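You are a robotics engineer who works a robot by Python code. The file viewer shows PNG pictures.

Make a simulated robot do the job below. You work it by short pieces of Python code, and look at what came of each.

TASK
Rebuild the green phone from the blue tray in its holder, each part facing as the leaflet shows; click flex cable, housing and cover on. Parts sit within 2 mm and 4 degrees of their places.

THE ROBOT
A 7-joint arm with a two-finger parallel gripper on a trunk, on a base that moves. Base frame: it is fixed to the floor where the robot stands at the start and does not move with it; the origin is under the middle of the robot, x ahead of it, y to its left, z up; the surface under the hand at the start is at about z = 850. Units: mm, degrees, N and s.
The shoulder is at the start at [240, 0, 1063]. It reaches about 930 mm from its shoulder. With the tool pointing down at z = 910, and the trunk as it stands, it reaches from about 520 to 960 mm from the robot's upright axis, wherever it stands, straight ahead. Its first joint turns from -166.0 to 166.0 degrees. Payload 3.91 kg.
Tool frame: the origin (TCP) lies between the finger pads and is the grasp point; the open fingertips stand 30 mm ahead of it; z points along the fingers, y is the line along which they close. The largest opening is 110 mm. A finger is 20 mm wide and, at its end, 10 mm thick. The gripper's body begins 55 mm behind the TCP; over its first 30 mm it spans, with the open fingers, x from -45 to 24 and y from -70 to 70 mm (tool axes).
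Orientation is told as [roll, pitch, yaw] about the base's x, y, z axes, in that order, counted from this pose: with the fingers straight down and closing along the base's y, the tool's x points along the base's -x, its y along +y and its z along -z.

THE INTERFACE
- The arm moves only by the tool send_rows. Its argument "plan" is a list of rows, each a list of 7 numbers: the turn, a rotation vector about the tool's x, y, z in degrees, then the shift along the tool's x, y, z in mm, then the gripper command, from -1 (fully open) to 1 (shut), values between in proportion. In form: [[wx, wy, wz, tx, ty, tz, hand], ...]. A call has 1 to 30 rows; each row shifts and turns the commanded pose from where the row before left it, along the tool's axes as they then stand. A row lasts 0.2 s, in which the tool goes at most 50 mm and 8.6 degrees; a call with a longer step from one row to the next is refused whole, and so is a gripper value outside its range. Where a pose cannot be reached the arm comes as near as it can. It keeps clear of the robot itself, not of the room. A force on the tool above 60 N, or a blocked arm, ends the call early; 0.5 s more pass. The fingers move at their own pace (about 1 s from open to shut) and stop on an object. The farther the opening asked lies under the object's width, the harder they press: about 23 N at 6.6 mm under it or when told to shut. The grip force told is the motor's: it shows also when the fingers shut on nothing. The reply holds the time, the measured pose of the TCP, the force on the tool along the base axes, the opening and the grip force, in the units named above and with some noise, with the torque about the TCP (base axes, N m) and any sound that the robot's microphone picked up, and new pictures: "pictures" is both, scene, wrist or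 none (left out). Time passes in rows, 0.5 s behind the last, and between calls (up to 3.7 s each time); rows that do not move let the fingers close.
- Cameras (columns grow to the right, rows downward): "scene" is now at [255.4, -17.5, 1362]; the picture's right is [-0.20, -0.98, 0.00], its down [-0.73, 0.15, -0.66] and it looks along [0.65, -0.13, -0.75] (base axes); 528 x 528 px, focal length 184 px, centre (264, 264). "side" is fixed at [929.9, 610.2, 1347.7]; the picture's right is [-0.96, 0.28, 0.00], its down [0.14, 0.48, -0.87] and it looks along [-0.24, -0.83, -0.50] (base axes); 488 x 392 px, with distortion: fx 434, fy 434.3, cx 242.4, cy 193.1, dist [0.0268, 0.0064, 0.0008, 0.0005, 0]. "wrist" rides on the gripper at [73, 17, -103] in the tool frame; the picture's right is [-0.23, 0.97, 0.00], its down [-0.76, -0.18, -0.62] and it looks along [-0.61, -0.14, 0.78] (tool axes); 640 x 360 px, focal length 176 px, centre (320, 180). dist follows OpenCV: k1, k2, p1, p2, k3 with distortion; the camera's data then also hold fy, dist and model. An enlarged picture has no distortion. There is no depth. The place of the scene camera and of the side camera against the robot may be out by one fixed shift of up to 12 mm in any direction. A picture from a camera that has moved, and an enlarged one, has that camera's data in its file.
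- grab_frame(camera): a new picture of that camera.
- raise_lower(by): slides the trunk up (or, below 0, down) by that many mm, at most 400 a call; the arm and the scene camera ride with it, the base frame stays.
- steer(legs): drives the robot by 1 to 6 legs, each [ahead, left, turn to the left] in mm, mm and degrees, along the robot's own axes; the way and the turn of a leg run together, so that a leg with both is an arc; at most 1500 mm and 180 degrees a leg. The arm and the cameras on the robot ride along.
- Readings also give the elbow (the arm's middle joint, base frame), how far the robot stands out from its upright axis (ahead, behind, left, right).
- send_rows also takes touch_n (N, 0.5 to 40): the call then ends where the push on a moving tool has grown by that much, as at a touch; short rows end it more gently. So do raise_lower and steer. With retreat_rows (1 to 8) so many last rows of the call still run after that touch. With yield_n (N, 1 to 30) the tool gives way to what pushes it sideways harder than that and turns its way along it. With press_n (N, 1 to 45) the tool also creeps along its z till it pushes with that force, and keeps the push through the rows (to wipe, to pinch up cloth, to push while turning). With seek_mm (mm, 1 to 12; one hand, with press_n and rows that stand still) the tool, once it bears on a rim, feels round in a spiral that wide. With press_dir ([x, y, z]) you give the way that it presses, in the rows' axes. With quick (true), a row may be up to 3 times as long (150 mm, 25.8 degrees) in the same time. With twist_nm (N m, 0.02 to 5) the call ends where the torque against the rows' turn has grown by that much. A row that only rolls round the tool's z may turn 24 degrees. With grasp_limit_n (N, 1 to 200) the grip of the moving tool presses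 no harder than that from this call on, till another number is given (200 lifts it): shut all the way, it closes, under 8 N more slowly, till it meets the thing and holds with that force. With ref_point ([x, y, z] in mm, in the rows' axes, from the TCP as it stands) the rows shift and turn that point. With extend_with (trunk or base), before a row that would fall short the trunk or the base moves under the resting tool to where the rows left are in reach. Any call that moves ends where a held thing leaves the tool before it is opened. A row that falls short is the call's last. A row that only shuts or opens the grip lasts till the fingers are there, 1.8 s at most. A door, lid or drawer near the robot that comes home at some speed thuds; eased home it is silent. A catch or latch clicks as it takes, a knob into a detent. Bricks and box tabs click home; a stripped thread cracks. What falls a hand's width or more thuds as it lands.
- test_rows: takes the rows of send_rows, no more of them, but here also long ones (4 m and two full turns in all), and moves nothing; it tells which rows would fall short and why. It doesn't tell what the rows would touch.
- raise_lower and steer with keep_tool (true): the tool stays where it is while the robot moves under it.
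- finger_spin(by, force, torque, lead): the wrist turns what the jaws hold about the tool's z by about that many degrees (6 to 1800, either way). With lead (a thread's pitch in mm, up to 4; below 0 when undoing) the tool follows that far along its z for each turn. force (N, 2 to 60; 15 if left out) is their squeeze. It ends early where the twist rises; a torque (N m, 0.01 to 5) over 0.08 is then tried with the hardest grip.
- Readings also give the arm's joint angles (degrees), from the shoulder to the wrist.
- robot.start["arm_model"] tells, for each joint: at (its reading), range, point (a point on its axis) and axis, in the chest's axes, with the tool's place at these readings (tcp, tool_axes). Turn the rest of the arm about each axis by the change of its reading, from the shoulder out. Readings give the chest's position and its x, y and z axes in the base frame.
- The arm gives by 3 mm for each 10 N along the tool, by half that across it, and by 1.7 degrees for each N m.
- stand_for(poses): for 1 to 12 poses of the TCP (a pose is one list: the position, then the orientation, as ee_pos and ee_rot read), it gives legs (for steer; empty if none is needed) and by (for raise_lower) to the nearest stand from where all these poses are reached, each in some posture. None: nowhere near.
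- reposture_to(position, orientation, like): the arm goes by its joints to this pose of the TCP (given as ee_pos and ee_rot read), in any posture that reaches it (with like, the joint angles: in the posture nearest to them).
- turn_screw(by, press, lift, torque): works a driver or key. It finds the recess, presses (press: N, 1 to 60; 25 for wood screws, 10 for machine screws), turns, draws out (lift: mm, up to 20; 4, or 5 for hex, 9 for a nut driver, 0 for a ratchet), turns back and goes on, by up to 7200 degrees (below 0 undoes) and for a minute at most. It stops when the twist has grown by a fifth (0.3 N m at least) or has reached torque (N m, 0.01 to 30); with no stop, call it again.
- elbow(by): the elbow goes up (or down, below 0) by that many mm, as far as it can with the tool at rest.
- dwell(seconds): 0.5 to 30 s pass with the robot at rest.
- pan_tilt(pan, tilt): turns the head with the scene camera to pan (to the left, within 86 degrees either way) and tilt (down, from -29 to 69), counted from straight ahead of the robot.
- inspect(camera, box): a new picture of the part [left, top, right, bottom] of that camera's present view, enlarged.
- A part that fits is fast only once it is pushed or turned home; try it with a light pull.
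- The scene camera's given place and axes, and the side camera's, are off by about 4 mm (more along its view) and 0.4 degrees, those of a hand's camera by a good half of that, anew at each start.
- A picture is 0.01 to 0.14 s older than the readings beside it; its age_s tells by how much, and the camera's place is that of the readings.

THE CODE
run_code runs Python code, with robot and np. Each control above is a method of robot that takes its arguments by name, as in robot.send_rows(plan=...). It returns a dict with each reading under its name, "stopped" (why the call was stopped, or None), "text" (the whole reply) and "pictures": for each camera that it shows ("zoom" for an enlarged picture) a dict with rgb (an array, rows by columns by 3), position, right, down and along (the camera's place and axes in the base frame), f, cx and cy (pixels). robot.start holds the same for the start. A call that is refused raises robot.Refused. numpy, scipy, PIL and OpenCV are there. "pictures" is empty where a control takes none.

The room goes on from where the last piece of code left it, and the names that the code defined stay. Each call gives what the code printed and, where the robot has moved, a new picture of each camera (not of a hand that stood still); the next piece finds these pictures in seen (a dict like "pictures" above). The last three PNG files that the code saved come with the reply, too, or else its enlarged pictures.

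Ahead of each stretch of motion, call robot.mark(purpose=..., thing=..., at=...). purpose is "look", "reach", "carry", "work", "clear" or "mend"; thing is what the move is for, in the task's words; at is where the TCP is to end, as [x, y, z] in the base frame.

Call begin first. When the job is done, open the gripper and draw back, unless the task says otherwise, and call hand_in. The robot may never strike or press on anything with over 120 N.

Request:
begin()

```text
The code runs in /workdir/runs/start0.
time: 0.0
ee_pos: [527.8, -170.3, 1152.0]
ee_rot: [0.0, -0.1, 0.0]
ft_force: [-0.7, 0.0, 0.3]
wrist_torque: [-0.01, 0.04, 0.0]
opening: 110.2
gripper_force: 0.0
joint angles: [-33.0, 109.4, 52.8, 115.2, 54.1, 112.0, 84.1]
elbow: [533.8, 159.3, 1203.7]
trunk travel left (down, up): [-578.0, 105.0]
robot x, y, heading: [-2.0, -3.2, 0.3]
stands out: [612.0, 340.0, 340.0, 340.0]
chest position: [139.5, 0.4, 1063.7]
chest axes: [[1.0, 0.0, 0.0], [0.0, 1.0, 0.0], [0.0, 0.0, 1.0]]
head pan, tilt: [-11.6, 48.5]
at 0 s; pictures: scene, wrist, side
```

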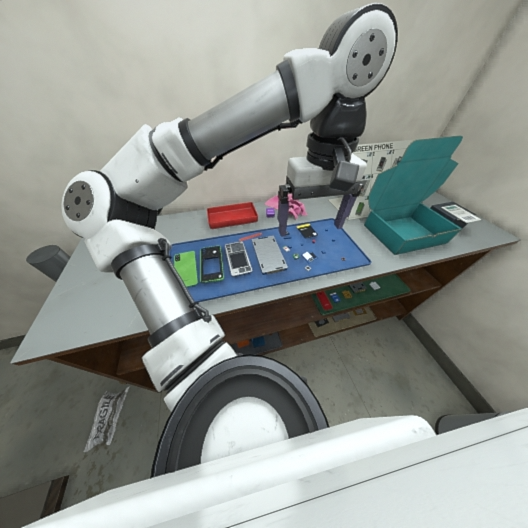

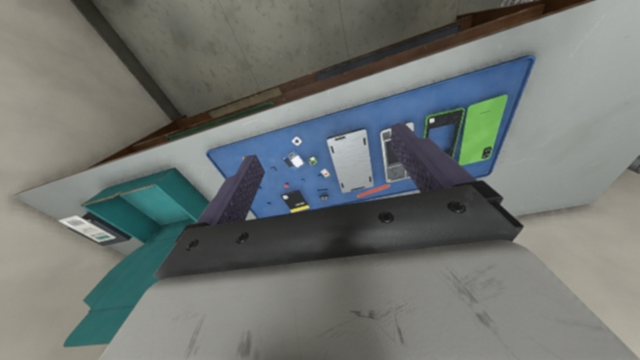

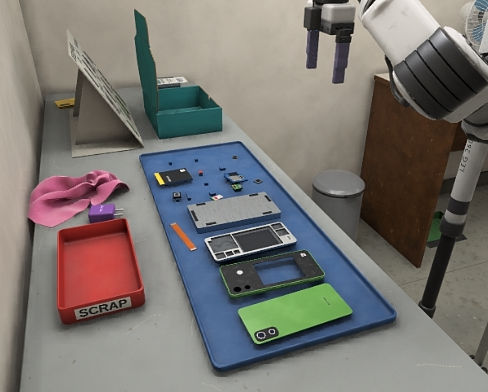

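```python
from PIL import Image
print(robot.start.keys())
for k,v in robot.start.items():
    if k not in('pictures',): print(k, v)
def sv(p,name,scale=1):
    im=Image.fromarray(p['rgb'] if isinstance(p,dict) else p)
    if scale!=1: im=im.resize((int(im.width*scale),int(im.height*scale)),Image.LANCZOS)
    im.save(name)
r=robot.inspect(camera='scene',box=[330,120,430,230]); z=r['pictures']['zoom']; print({k:(v if k!='rgb' else v.shape) for k,v in z.items()}); sv(z,'a.png')
r=robot.inspect(camera='scene',box=[240,205,340,290]); z=r['pictures']['zoom']; sv(z,'b.png')
r=robot.inspect(camera='side',box=[140,135,300,245]); z=r['pictures']['zoom']; sv(z,'c.png');print({k:(v if k!='rgb' else v.shape) for k,v in z.items()})
```

```text
dict_keys(['stopped', 'text', 'time', 'ee_pos', 'ee_rot', 'ft_force', 'wrist_torque', 'opening', 'gripper_force', 'joint angles', 'elbow', 'trunk travel left (down, up)', 'robot x, y, heading', 'stands out', 'chest position', 'chest axes', 'head pan, tilt', 'pictures', 'arm_model'])
stopped None
text time: 0.0
ee_pos: [527.8, -170.3, 1152.0]
ee_rot: [0.0, -0.1, 0.0]
ft_force: [-0.7, 0.0, 0.3]
wrist_torque: [-0.01, 0.04, 0.0]
opening: 110.2
gripper_force: 0.0
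joint angles: [-33.0, 109.4, 52.8, 115.2, 54.1, 112.0, 84.1]
elbow: [533.8, 159.3, 1203.7]
trunk travel left (down, up): [-578.0, 105.0]
robot x, y, heading: [-2.0, -3.2, 0.3]
stands out: [612.0, 340.0, 340.0, 340.0]
chest position: [139.5, 0.4, 1063.7]
chest axes: [[1.0, 0.0, 0.0], [0.0, 1.0, 0.0], [0.0, 0.0, 1.0]]
head pan, tilt: [-11.6, 48.5]
time 0.0
ee_pos [527.8, -170.3, 1152.0]
ee_rot [0.0, -0.1, 0.0]
ft_force [-0.7, 0.0, 0.3]
wrist_torque [-0.01, 0.04, 0.0]
opening 110.2
gripper_force 0.0
joint angles [-33.0, 109.4, 52.8, 115.2, 54.1, 112.0, 84.1]
elbow [533.8, 159.3, 1203.7]
trunk travel left (down, up) [-578.0, 105.0]
robot x, y, heading [-2.0, -3.2, 0.3]
stands out [612.0, 340.0, 340.0, 340.0]
chest position [139.5, 0.4, 1063.7]
chest axes [[1.0, 0.0, 0.0], [0.0, 1.0, 0.0], [0.0, 0.0, 1.0]]
head pan, tilt [-11.6, 48.5]
arm_model {'at': [-33.0, 109.41, 52.78, 115.17, 54.13, 112.01, 84.07], 'range': [[-164.0, 164.0], [-66.0, 124.0], [-147.0, 147.0], [2.0, 147.0], [-164.0, 164.0], [-115.0, 115.0], [-172.0, 172.0]], 'point': [[100.0, 0.0, 100.0], [100.0, 0.0, 0.0], [185.4, 55.5, 35.9], [394.1, 157.5, 139.8], [412.2, 56.0, 202.2], [388.6, -169.7, 293.9], [388.6, -169.7, 223.9]], 'axis': [[0.0, 0.0, -1.0], [0.5446, -0.8387, 0.0], [0.791, 0.5136, 0.3324], [0.5514, -0.3631, -0.7511], [-0.0965, -0.922, 0.3749], [0.9946, -0.1039, 0.0003], [0.0003, -0.0003, -1.0]], 'slides': [False, False, False, False, False, False, False], 'tcp': [388.7, -169.8, 88.9], 'tool_axes': [[-1.0, 0.0007, -0.0003], [0.0007, 1.0, -0.0003], [0.0003, -0.0003, -1.0]]}
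{'position': array([ 255.4,  -17.5, 1362. ]), 'right': array([-0.2009, -0.9796,  0.    ]), 'down': array([-0.7336,  0.1504, -0.6628]), 'along': array([ 0.6492, -0.1331, -0.7488]), 'f': 880.9, 'cx': -292.8, 'cy': 691.2, 'age_s': 0.121, 'rgb': (528, 528, 3)}
{'position': array([ 929.9,  610.2, 1347.7]), 'right': array([-0.9597,  0.2811,  0.    ]), 'down': array([ 0.1392,  0.4752, -0.8688]), 'along': array([-0.2442, -0.8337, -0.4952]), 'f': 1325.0, 'cx': 312.2, 'cy': 205.3, 'age_s': 0.125, 'rgb': (392, 488, 3)}
at 0 s; pictures: a.png, b.png, c.png
```

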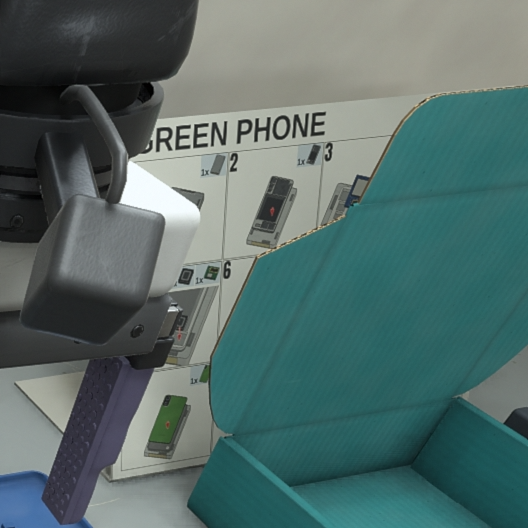

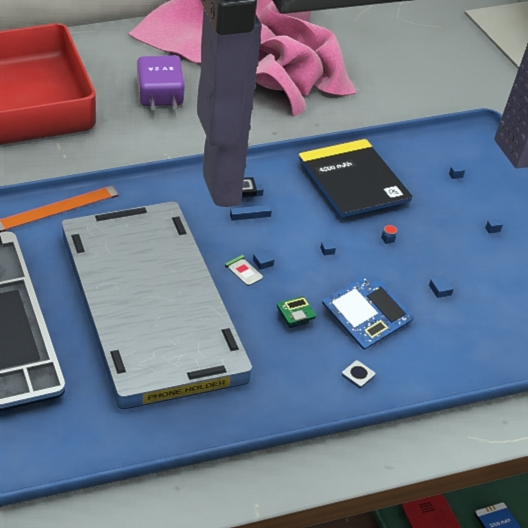

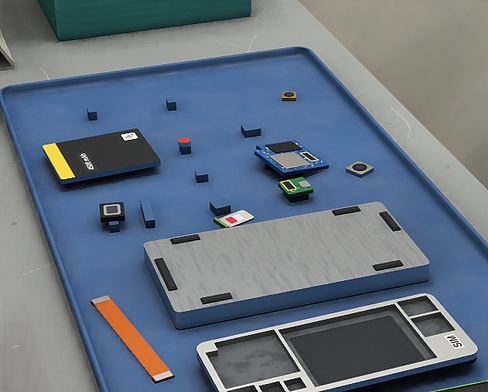

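```python
def zoom(cam,box,name=None,scale=1):
    r=robot.inspect(camera=cam,box=[int(b) for b in box]); z=r['pictures']['zoom']
    if name: sv(z,name,scale)
    return z
zoom('scene',[165,225,255,300],'a.png',1.6)
zoom('side',[190,210,360,350],'b.png',2)
zoom('side',[40,0,240,170],'c.png',2)
```

```text
at 0 s; pictures: a.png, b.png, c.png
```

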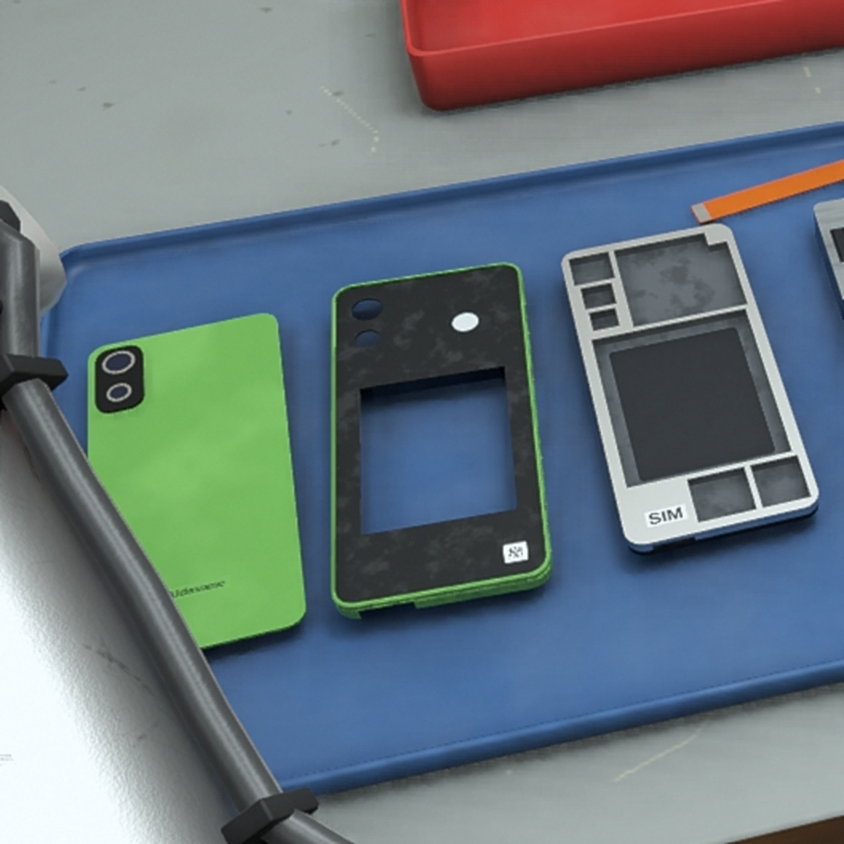

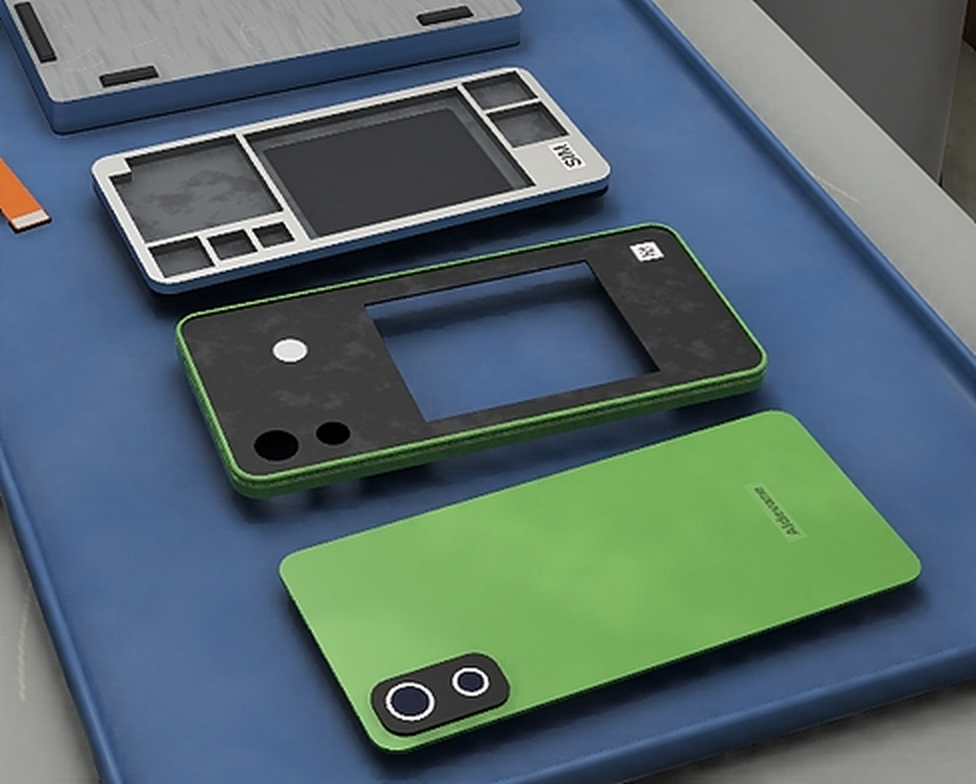

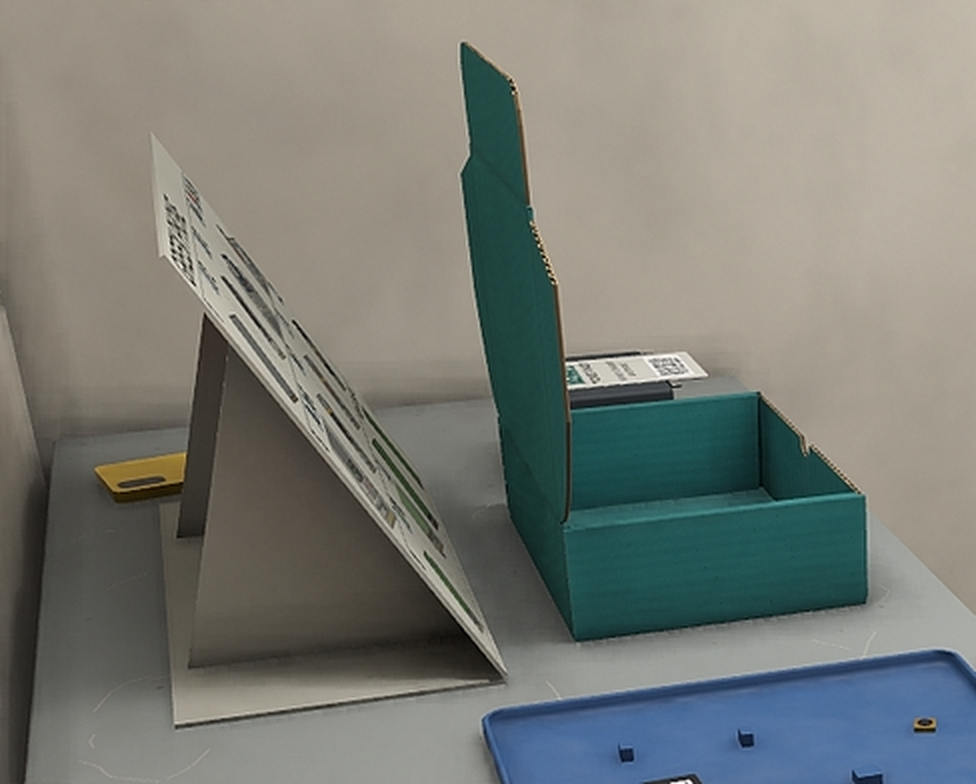

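```python
import cv2
from scipy.spatial.transform import Rotation as Rot
np.set_printoptions(precision=2,suppress=True,linewidth=150)
def ray(p,u,v):
    fy=p.get('fy',p['f'])
    x=(u-p['cx'])/p['f']; y=(v-p['cy'])/fy
    if p.get('dist') is not None:
        K=np.array([[p['f'],0,p['cx']],[0,fy,p['cy']],[0,0,1]])
        x,y=cv2.undistortPoints(np.array([[[u,v]]],float),K,np.array(p['dist'],float))[0,0]
    d=np.array(p['right'])*x+np.array(p['down'])*y+np.array(p['along'])
    return np.array(p['position'],float),d/np.linalg.norm(d)
def onz(p,u,v,z):
    o,d=ray(p,u,v); return o+d*(z-o[2])/d[2]
def proj(p,X):
    X=np.atleast_2d(np.array(X,float))-np.array(p['position'])
    zc=X@np.array(p['along']); x=X@np.array(p['right'])/zc; y=X@np.array(p['down'])/zc
    if p.get('dist') is not None:
        k1,k2,p1,p2,k3=p['dist']; r2=x*x+y*y; s=1+k1*r2+k2*r2*r2+k3*r2**3
        x,y=x*s+2*p1*x*y+p2*(r2+2*x*x), y*s+p1*(r2+2*y*y)+2*p2*x*y
    return np.stack([p['cx']+p['f']*x,p['cy']+p.get('fy',p['f'])*y],-1)
def tri(*obs):
    A=np.zeros((3,3));b=np.zeros(3);rs=[]
    for p,u,v in obs:
        o,d=ray(p,u,v);M=np.eye(3)-np.outer(d,d);A+=M;b+=M@o;rs.append((o,M))
    X=np.linalg.solve(A,b)
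    return X,[round(float(np.linalg.norm(M@(X-o))),2) for o,M in rs]
S=robot.start['pictures']
for c in S: print(c,{k:v for k,v in S[c].items() if k!='rgb'})
sc,sd,wr=S['scene'],S['side'],S['wrist']
for n,(u,v) in dict(leafL=(144,146),leafBack=(72,157),boxFL=(159,138),boxFR=(222,131),trayA=(139,156),trayB=(240,142),trayC=(397,320),trayD=(215,370)).items():
    print(n,onz(sd,u,v,850))
zoom('scene',[280,235,324,279],'a.png',1.8)
zoom('scene',[295,215,339,259],'b.png',1.8)
zoom('side',[195,150,275,214],'c.png',2)
```

```text
scene {'position': array([ 255.4,  -17.5, 1362. ]), 'right': array([-0.2 , -0.98,  0.  ]), 'down': array([-0.73,  0.15, -0.66]), 'along': array([ 0.65, -0.13, -0.75]), 'f': 183.5, 'cx': 264.0, 'cy': 264.0, 'age_s': 0.121}
wrist {'position': array([ 455.5, -153.3, 1255.2]), 'right': array([ 0.23,  0.97, -0.  ]), 'down': array([ 0.76, -0.18,  0.62]), 'along': array([ 0.61, -0.14, -0.78]), 'f': 175.6, 'cx': 320.0, 'cy': 180.0, 'age_s': 0.096}
side {'position': array([ 929.9,  610.2, 1347.7]), 'right': array([-0.96,  0.28,  0.  ]), 'down': array([ 0.14,  0.48, -0.87]), 'along': array([-0.24, -0.83, -0.5 ]), 'f': 434.0, 'cx': 242.4, 'cy': 193.1, 'fy': 434.3, 'dist': array([0.03, 0.01, 0.  , 0.  , 0.  ]), 'model': 'radial', 'age_s': 0.125}
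leafL [ 877.84 -567.29  850.  ]
leafBack [1070.64 -546.05  850.  ]
boxFL [ 829.61 -615.03  850.  ]
boxFR [ 636.12 -617.08  850.  ]
trayA [ 897.14 -502.31  850.  ]
trayB [ 606.62 -518.42  850.  ]
trayC [568.02 212.95 850.  ]
trayD [855.01 223.08 850.  ]
at 0 s; pictures: a.png, b.png, c.png
```

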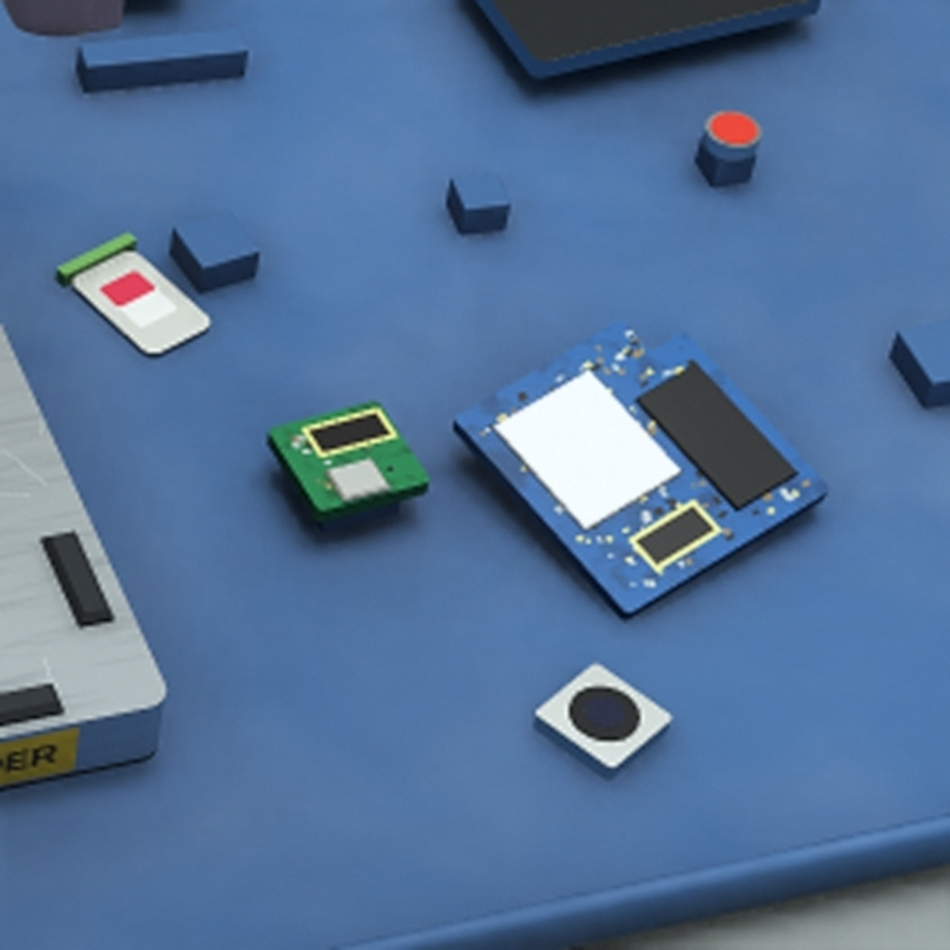

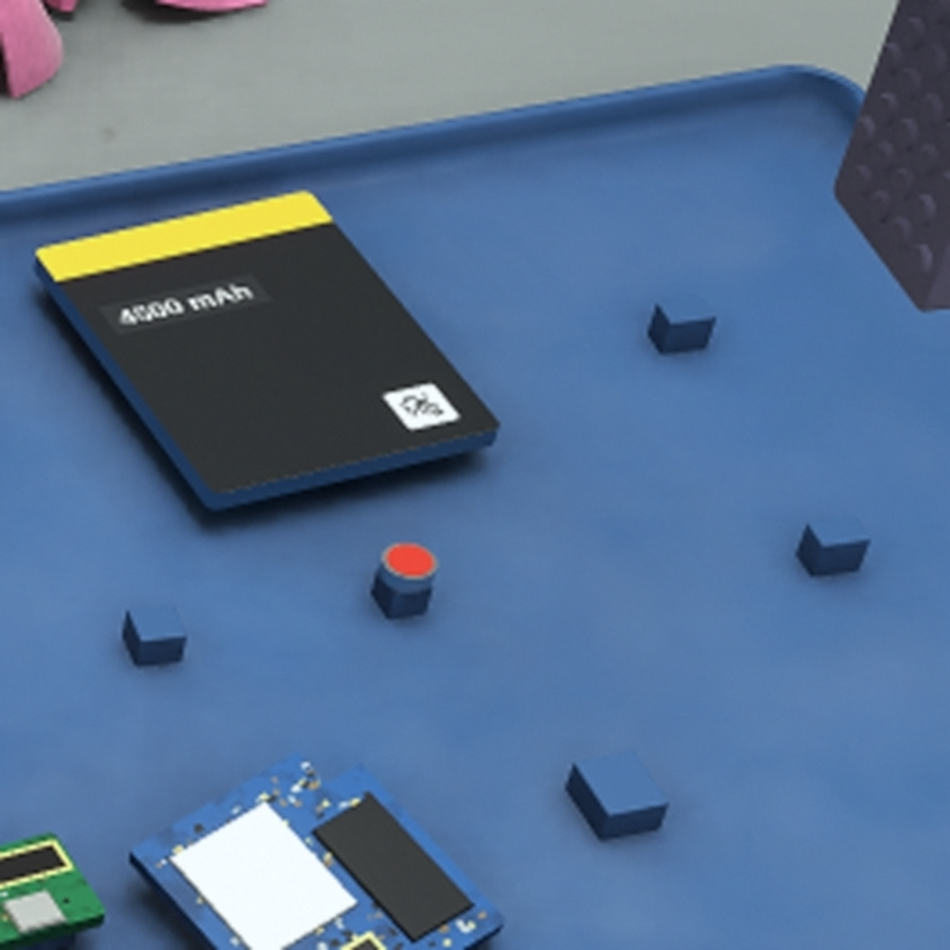

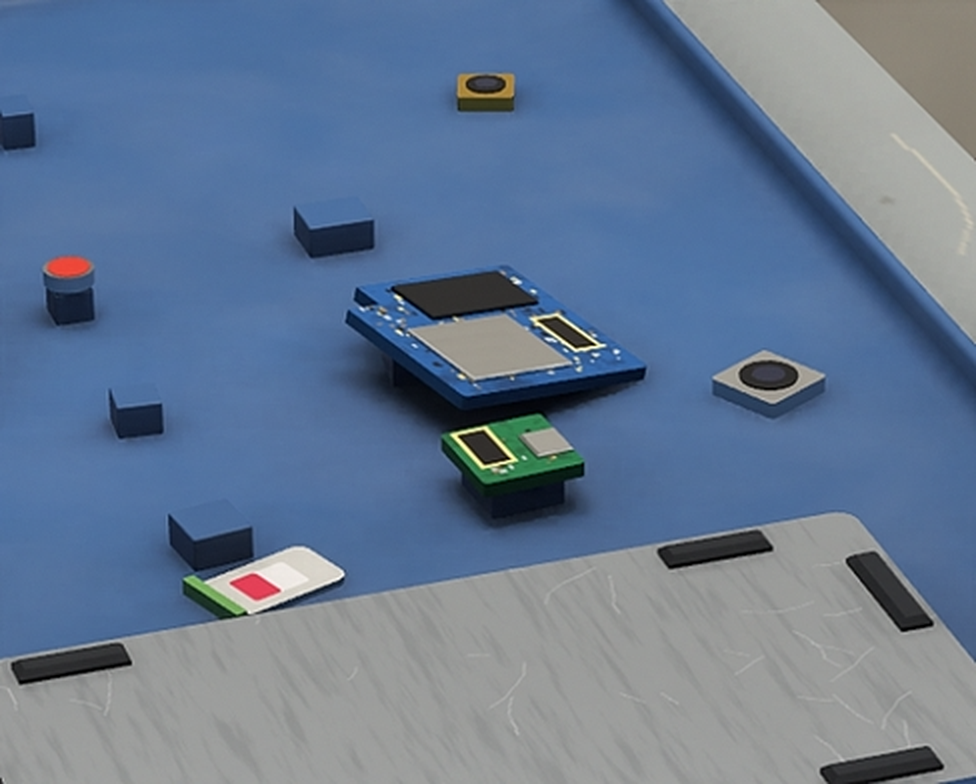

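```python
zA=zoom('scene',[330,120,480,270],'a.png',2)
zB=zoom('side',[40,0,240,170],'b.png',2)
zC=zoom('side',[55,25,155,105],'c.png',2)
```

```text
at 0 s; pictures: a.png, b.png, c.png
```

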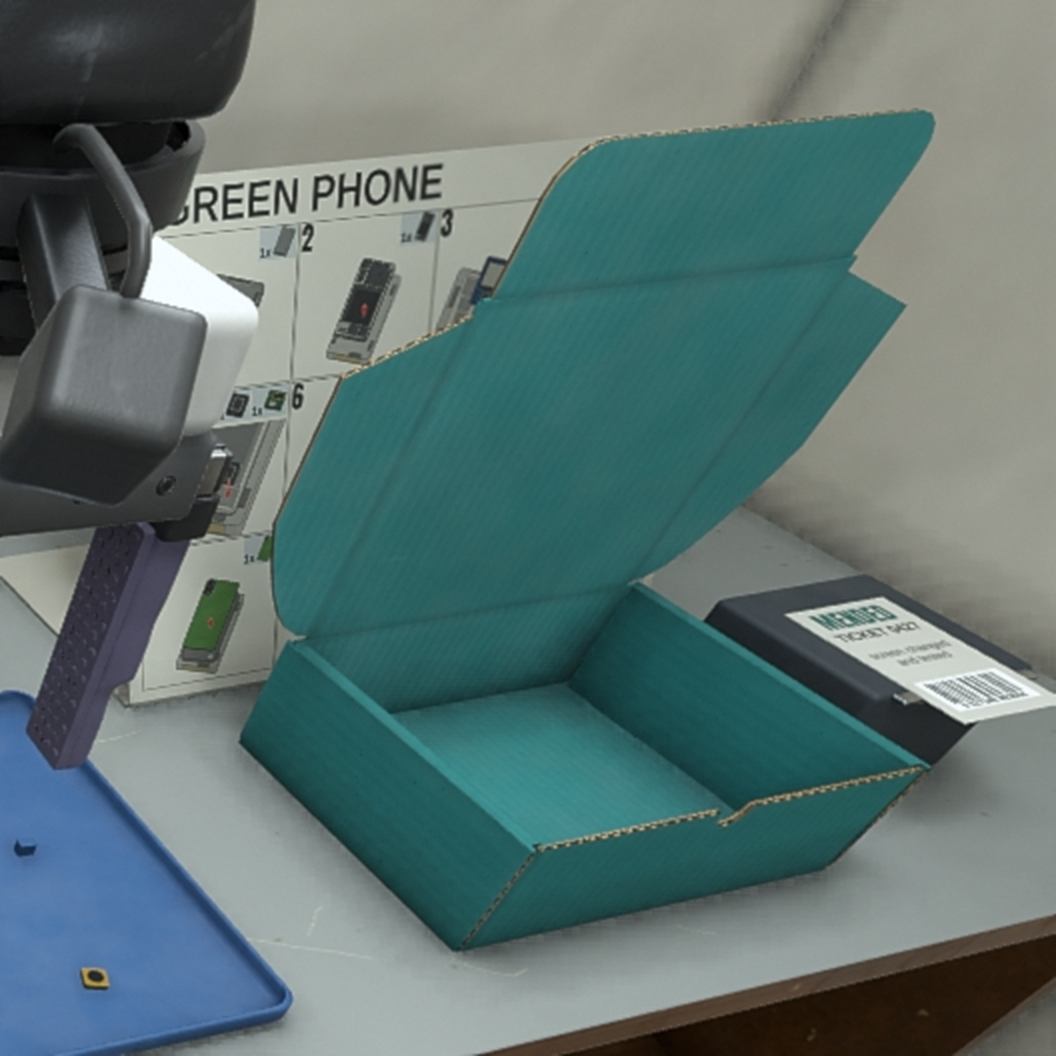

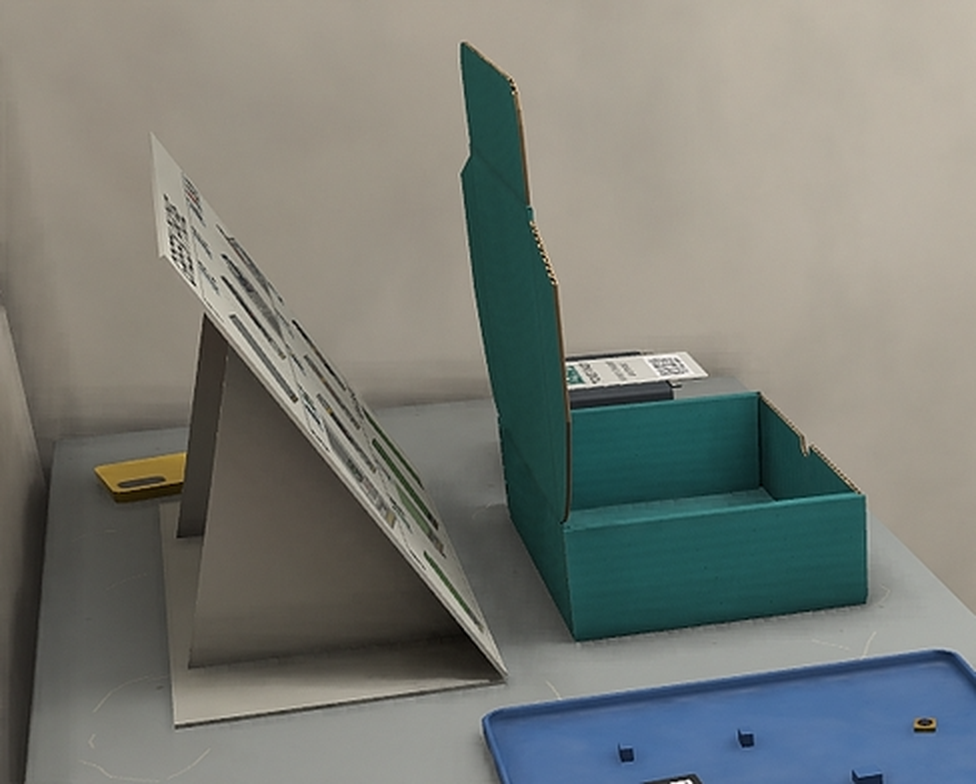

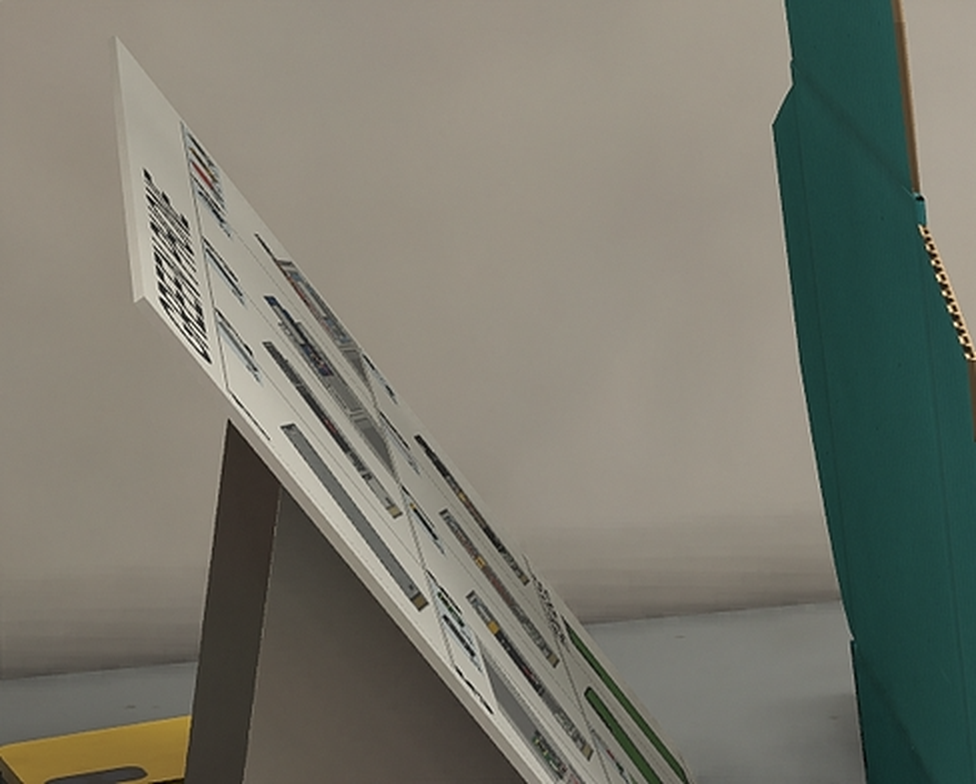

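```python
def T2(a,b,s=2,pa=zA,pb=zB): return tri((pa,a[0]/s,a[1]/s),(pb,b[0]/s,b[1]/s))
print('leaf BL',T2((130,706),(506,678)))
print('box BL bottom',T2((240,741),(577,640)))
print('box FL bottom',T2((459,950),(868,601)))
print('box FL top',T2((533,848),(864,495)))
print('box FR top',T2((926,768),(758,393)))
print('lid flap L',T2((341,377),(554,283)))
print('lid flap R',T2((906,305),(462,175)))
print('lid top L',T2((590,146),(514,82)))
print('lid top R',T2((930,113),(463,42)))
print('gold cam',T2((94,976),(925,722)))
# leaflet top-left: y about -575
for y in (-560,-580):
    o,d=ray(zB,166/2,254/2); print(o+d*(y-o[1])/d[1])
o,d=ray(zB,152/2,132/2)
for z in (1090,1100,1110): print(o+d*(z-o[2])/d[2], onz(zA,200/2,175/2,z), onz(zA,590/2,138/2,z))
```

```text
leaf BL (array([ 878.88, -545.63,  856.67]), [1.48, 1.48])
box BL bottom (array([ 830.21, -596.06,  855.94]), [1.84, 1.84])
box FL bottom (array([ 636.95, -609.96,  855.4 ]), [1.74, 1.74])
box FL top (array([ 637.98, -608.86,  928.4 ]), [1.5, 1.5])
box FR top (array([ 655.38, -867.46,  925.54]), [1.16, 1.16])
lid flap L (array([ 826.8 , -545.34, 1088.39]), [1.17, 1.17])
lid flap R (array([ 850.88, -908.8 , 1085.99]), [2.36, 2.36])
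lid top L (array([ 830.75, -625.68, 1182.39]), [0.96, 0.96])
lid top R (array([ 844.51, -826.12, 1181.43]), [1.59, 1.59])
gold cam (array([ 654.96, -401.44,  861.69]), [0.83, 0.83])
[1026.72 -560.   1112.02]
[1028.38 -580.   1107.99]
[ 1066.3  -1118.32  1090.  ] [1128.32 -644.9  1090.  ] [1147.65 -957.11 1090.  ]
[ 1061.01 -1051.24  1100.  ] [1096.23 -621.84 1100.  ] [1114.84 -922.57 1100.  ]
[1055.72 -984.17 1110.  ] [1064.14 -598.77 1110.  ] [1082.04 -888.02 1110.  ]
at 0 s; pictures: none, as the robot has not moved
```

```python
from scipy.optimize import least_squares, minimize
AM=robot.start['arm_model']
R0=np.array([[-1,0,0],[0,1,0],[0,0,-1.]])
def rpy2R(r): return Rot.from_euler('xyz',r,degrees=True).as_matrix()@R0
def R2rpy(R): return Rot.from_matrix(R@R0.T).as_euler('xyz',degrees=True)
def fk(q,chest=np.array([139.5,0.4,1063.7])):
    R=np.eye(3);t=np.zeros(3);pts=[]
    for i in range(7):
        a=np.array(AM['axis'][i]);p=np.array(AM['point'][i])
        pts.append(R@p+t+chest)
        Ri=Rot.from_rotvec(a/np.linalg.norm(a)*np.radians(q[i]-AM['at'][i])).as_matrix()
        t=R@(p-Ri@p)+t;R=R@Ri
    return R@np.array(AM['tcp'])+t+chest,R@np.array(AM['tool_axes']).T,np.array(pts)
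p0=np.array(robot.start['ee_pos']);Rs=rpy2R(robot.start['ee_rot'])
CW=dict(p=Rs.T@(wr['position']-p0),r=Rs.T@wr['right'],d=Rs.T@wr['down'],a=Rs.T@wr['along']);print(CW)
def wcam(p,R): return dict(position=p+R@CW['p'],right=R@CW['r'],down=R@CW['d'],along=R@CW['a'],f=175.6,cx=320,cy=180)
mask=np.zeros((360,640),np.uint8)
cv2.fillPoly(mask,[np.array([(98,360),(155,277),(183,228),(198,220),(245,156),(257,155),(265,170),(247,219),(420,192),(392,152),(392,125),(404,122),(478,181),(485,180),(524,228),(520,243),(624,360)])],1)
free=cv2.distanceTransform(np.pad(1-mask,1),cv2.DIST_L2,3)[1:-1,1:-1]
LB=np.array([879,-546,856.]);LU=np.array([149,10,262.]);LR=np.array([25,-375,0.]);LN=np.cross(LR,LU);LN/=np.linalg.norm(LN);print(LN)
pan=[LB+LR*(c+.5+du)/4+LU*(0.9-(r+.5+dv)*0.293) for r in range(3) for c in range(4) if r*4+c<11 and r*4+c>1 for du,dv in((-.3,-.3),(.3,.3),(.3,-.3),(-.3,.3))]
pan=np.array(pan)
lidx=lambda y: 827+(-545-y)*24/364
def score(p,R):
    c=wcam(p,R);o=c['position'];uv=proj(c,pan);res=[]
    for X,(u,v) in zip(pan,uv):
        d=X-o;dist=np.linalg.norm(d);ok=d@c['along']>0 and 0<=u<640 and 0<=v<360 and free[int(v),int(u)]>4
        s=(lidx(o[1])-o[0])/(d[0]+d[1]*24/364)
        if 0<s<1:
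            Y=o+s*d
            if -912<Y[1]<-540 and Y[2]<(1190 if -850<Y[1]<-595 else 1115): ok=False
        res.append(1054/dist*(-d@LN/dist) if ok else 0)
    return np.array(res)
rng=np.random.default_rng(0);best=[]
for it in range(40000):
    p=np.array([rng.uniform(700,950),rng.uniform(-600,-300),rng.uniform(1100,1400)]);rp=[rng.uniform(-70,10),rng.uniform(-60,20),rng.uniform(-100,100)]
    R=rpy2R(rp);w=p-205*R[:,2]
    if np.linalg.norm(w-[240,0,1063])>700: continue
    pts=np.array([p+R@np.array(v) for v in [(0,65,30),(0,-65,30),(0,75,-60),(0,-75,-60),(-45,0,-60),(100,17,-100)]])
    if any((q[1]>-470 or q[2]>1250)==False for q in pts): continue
    s=score(p,R);ang=np.degrees(Rot.from_matrix(R@Rs.T).magnitude())
    best.append(((s>0).mean(),s.mean(),s[s>0].min() if (s>0).any() else 0,ang,p,rp))
best.sort(key=lambda b:-(b[0]*3+b[1]-b[3]/400))
for b in best[:14]: print(np.round(b[:4],2),b[4].round(),np.round(b[5]),wcam(b[4],rpy2R(b[5]))['position'].round())
print(onz(sc,300,294,853),onz(sc,500,244,853),onz(sc,20,363,853))
```

```text
{'p': array([  72.12,   17.  , -103.33]), 'r': array([-0.23,  0.97,  0.  ]), 'd': array([-0.76, -0.18, -0.62]), 'a': array([-0.61, -0.14,  0.78])}
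[-0.87 -0.06  0.5 ]
[ 1.    1.2   0.65 43.49] [ 882. -397. 1111.] [-39. -13.  21.] [ 774. -354. 1163.]
[ 1.    1.18  0.72 67.48] [ 878. -415. 1203.] [-50.  18.  36.] [ 783. -374. 1275.]
[ 1.    1.07  0.6  33.46] [ 872. -378. 1113.] [-28. -19.   6.] [ 772. -324. 1169.]
[ 1.    1.07  0.66 45.36] [ 866. -389. 1212.] [-43. -11.  14.] [ 766. -328. 1260.]
[ 0.97  1.13  0.68 37.23] [ 886. -396. 1177.] [-12. -35.  -2.] [ 772. -354. 1215.]
[ 0.97  1.2   0.75 71.96] [ 884. -437. 1228.] [-64.   8.  29.] [ 777. -381. 1268.]
[ 1.    1.05  0.59 54.47] [ 855. -402. 1123.] [-54.  -1.   7.] [ 771. -318. 1168.]
[ 1.    1.04  0.64 56.65] [ 842. -402. 1212.] [-56.   1.   7.] [ 760. -315. 1257.]
[ 1.    1.06  0.65 66.45] [ 865. -411. 1243.] [-66.  -7.  12.] [ 770. -328. 1261.]
[ 1.    1.04  0.64 60.56] [ 845. -380. 1171.] [-50.  19.  22.] [ 764. -316. 1245.]
[ 1.    1.01  0.61 47.21] [ 846. -390. 1189.] [-45. -13.  -1.] [ 764. -303. 1232.]
[ 0.97  1.12  0.7  58.91] [ 855. -422. 1225.] [-58.  -2.  14.] [ 760. -347. 1264.]
[ 0.97  1.05  0.65 31.19] [ 846. -330. 1146.] [-18.  -1.  26.] [ 759. -319. 1237.]
[ 1.    0.97  0.59 36.99] [ 868. -316. 1168.] [-27.  -4.  27.] [ 770. -295. 1247.]
[ 546.28 -196.06  853.  ] [  609.58 -1077.81   853.  ] [494.88 557.85 853.  ]
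at 0 s; pictures: none, as the robot has not moved
```

```python
r=robot.grab_frame(camera='wrist');print(r.keys());print(r['text']);print({k:v for k,v in r['pictures']['wrist'].items() if k!='rgb'})
r=robot.inspect(camera='wrist',box=[270,130,377,190]);print(r.keys());print(r['text']);print({k:v for k,v in r['pictures']['zoom'].items() if k!='rgb'})
def obj(x):
    p=x[:3];R=rpy2R(x[3:]);w=p-205*R[:,2]
    if np.linalg.norm(w-[240,0,1063])>705: return -9
    pts=np.array([p+R@np.array(v) for v in [(0,65,30),(0,-65,30),(0,75,-60),(0,-75,-60),(-45,0,-60),(100,17,-100)]])
    if any((q[1]>-480 or q[2]>1240)==False for q in pts): return -9
    s=score(p,R);ang=np.degrees(Rot.from_matrix(R@Rs.T).magnitude())
    return (s>0).mean()*3+s.mean()+s.min()-ang/300
out=[]
for b in best[:6]:
    x=np.r_[b[4],b[5]];f=obj(x)
    for it in range(2500):
        y=x+rng.normal(size=6)*[8,8,8,3,3,3]*rng.choice([.3,1,2]);g=obj(y)
        if g>f:x,f=y,g
    s=score(x[:3],rpy2R(x[3:]));print(x.round(),round(f,2),s.mean().round(2),s.min().round(2),wcam(x[:3],rpy2R(x[3:]))['position'].round());out.append(x)
```

```text
dict_keys(['stopped', 'text', 'taken', 'pictures'])
taken
{'position': array([ 455.5, -153.3, 1255.2]), 'right': array([ 0.23,  0.97, -0.  ]), 'down': array([ 0.76, -0.18,  0.62]), 'along': array([ 0.61, -0.14, -0.78]), 'f': 175.6, 'cx': 320.0, 'cy': 180.0, 'age_s': 0.096}
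dict_keys(['stopped', 'text', '5.98 times; it has an f, cx and cy of its own', 'pictures'])
5.98 times; it has an f, cx and cy of its own
{'position': array([ 455.5, -153.3, 1255.2]), 'right': array([ 0.23,  0.97, -0.  ]), 'down': array([ 0.76, -0.18,  0.62]), 'along': array([ 0.61, -0.14, -0.78]), 'f': 1050.0, 'cx': 299.1, 'cy': 299.6, 'age_s': 0.096}
[ 889. -413. 1103.  -26.  -15.   22.] 4.96 1.35 0.72 [ 782. -391. 1167.]
[ 863. -430. 1176.  -37.   18.   43.] 4.9 1.31 0.8 [ 777. -406. 1267.]
[ 896. -409. 1089.   -6.  -32.    4.] 4.94 1.35 0.7 [ 781. -388. 1137.]
[ 888. -412. 1146.  -29.  -17.   19.] 4.89 1.28 0.73 [ 778. -381. 1203.]
[ 895. -399. 1109.   -9.  -31.    8.] 4.91 1.32 0.7 [ 779. -382. 1157.]
[ 882. -479. 1231.  -57.   11.   36.] 5.05 1.41 0.88 [ 775. -440. 1287.]
at 0 s; pictures: 015_zoom.png
```

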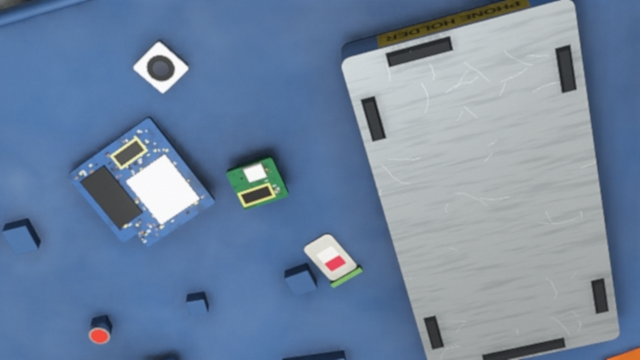

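```python
import time
DIM=dict(scene=(528,528,183.5),side=(488,392,434.),wrist=(640,360,175.6))
def snap(cam,box,n=1):
    W,H,f0=DIM[cam];tw,th=int(np.ceil(W/6)),int(np.ceil(H/6))
    l,t,r_,b=[int(v) for v in box];l=max(l,0);t=max(t,0);r_=min(r_,W);b=min(b,H)
    def starts(a,b,w,M):
        if b-a<=w: return [int(min(max((a+b-w)//2,0),M-w))]
        k=int(np.ceil((b-a-w)/(w-4)))+1
        return [int(round(v)) for v in np.linspace(a,b-w,k)]
    tiles=[zoom(cam,[x,y,x+tw,y+th]) for y in starts(t,b,th,H) for x in starts(l,r_,tw,W) for _ in range(n)]
    F=6*f0
    x0=min(-p['cx']/p['f'] for p in tiles);x1=max((W-p['cx'])/p['f'] for p in tiles)
    y0=min(-p['cy']/p['f'] for p in tiles);y1=max((H-p['cy'])/p['f'] for p in tiles)
    w,h=int((x1-x0)*F),int((y1-y0)*F);acc=np.zeros((h,w,3),np.float32);wt=np.zeros((h,w),np.float32)
    wm=np.minimum.outer(np.minimum(np.arange(H),np.arange(H)[::-1]),np.minimum(np.arange(W),np.arange(W)[::-1])).clip(0,12).astype(np.float32)+1e-3
    for p in tiles:
        s=F/p['f'];M=np.array([[s,0,(0.5-p['cx'])*s-x0*F-0.5],[0,s,(0.5-p['cy'])*s-y0*F-0.5]])
        ww=cv2.warpAffine(wm,M,(w,h));acc+=cv2.warpAffine(p['rgb'].astype(np.float32),M,(w,h),flags=cv2.INTER_CUBIC,borderMode=cv2.BORDER_REPLICATE)*ww[...,None];wt+=ww
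    q={k:np.array(tiles[0][k]) for k in('position','right','down','along')}
    q.update(f=F,cx=-x0*F,cy=-y0*F,rgb=(acc/np.maximum(wt,1e-6)[...,None]).clip(0,255).astype(np.uint8),cam=cam)
    return q
def ortho(p,c,z,w,h,ppm,yaw=0,grid=None,gam=1):
    # top view: picture up = local +x, picture left = local +y ; c = centre (base xy); w along y, h along x
    W,H=int(w*ppm),int(h*ppm)
    a=(H/2-(np.arange(H)+.5))/ppm;b=(W/2-(np.arange(W)+.5))/ppm
    A,B=np.meshgrid(a,b,indexing='ij');cs,sn=np.cos(np.radians(yaw)),np.sin(np.radians(yaw))
    X=np.stack([c[0]+cs*A-sn*B,c[1]+sn*A+cs*B,np.full_like(A,z)],-1)
    uv=(proj(p,X.reshape(-1,3)).reshape(H,W,2)-.5).astype(np.float32)
    im=cv2.remap(p['rgb'],uv[...,0],uv[...,1],cv2.INTER_CUBIC)
    if gam!=1: im=(255*(im/255.)**gam).astype(np.uint8)
    if grid:
        ov=im.copy();ox,oy=(c[0],c[1]) if yaw==0 else (0,0)
        for g in np.arange(np.ceil((ox-h/2)/grid)*grid,ox+h/2,grid):
            r=int(H/2-(g-ox)*ppm);cv2.line(ov,(0,r),(W,r),(255,255,0),1);cv2.putText(im,'%g'%g,(2,r-2),0,.4,(255,255,0),1);cv2.putText(ov,'%g'%g,(2,r-2),0,.4,(255,255,0),1)
        for g in np.arange(np.ceil((oy-w/2)/grid)*grid,oy+w/2,grid):
            r=int(W/2-(g-oy)*ppm);cv2.line(ov,(r,0),(r,H),(255,255,0),1);cv2.putText(im,'%g'%g,(r+2,11),0,.4,(255,255,0),1);cv2.putText(ov,'%g'%g,(r+2,11),0,.4,(255,255,0),1)
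        im=cv2.addWeighted(im,.75,ov,.25,0)
    return im
t=time.time()
SC0=snap('scene',[165,212,378,305]);SD0=snap('side',[135,135,400,375]);WR0=snap('wrist',[200,50,540,225]);print(time.time()-t)
for p,n in((SC0,'a'),(SD0,'b'),(WR0,'c')): sv(ortho(p,(735,-130),866,680,320,2.2,grid=50),n+'.png')
```

```text
19.66826367378235
at 0 s; pictures: a.png, b.png, c.png
```

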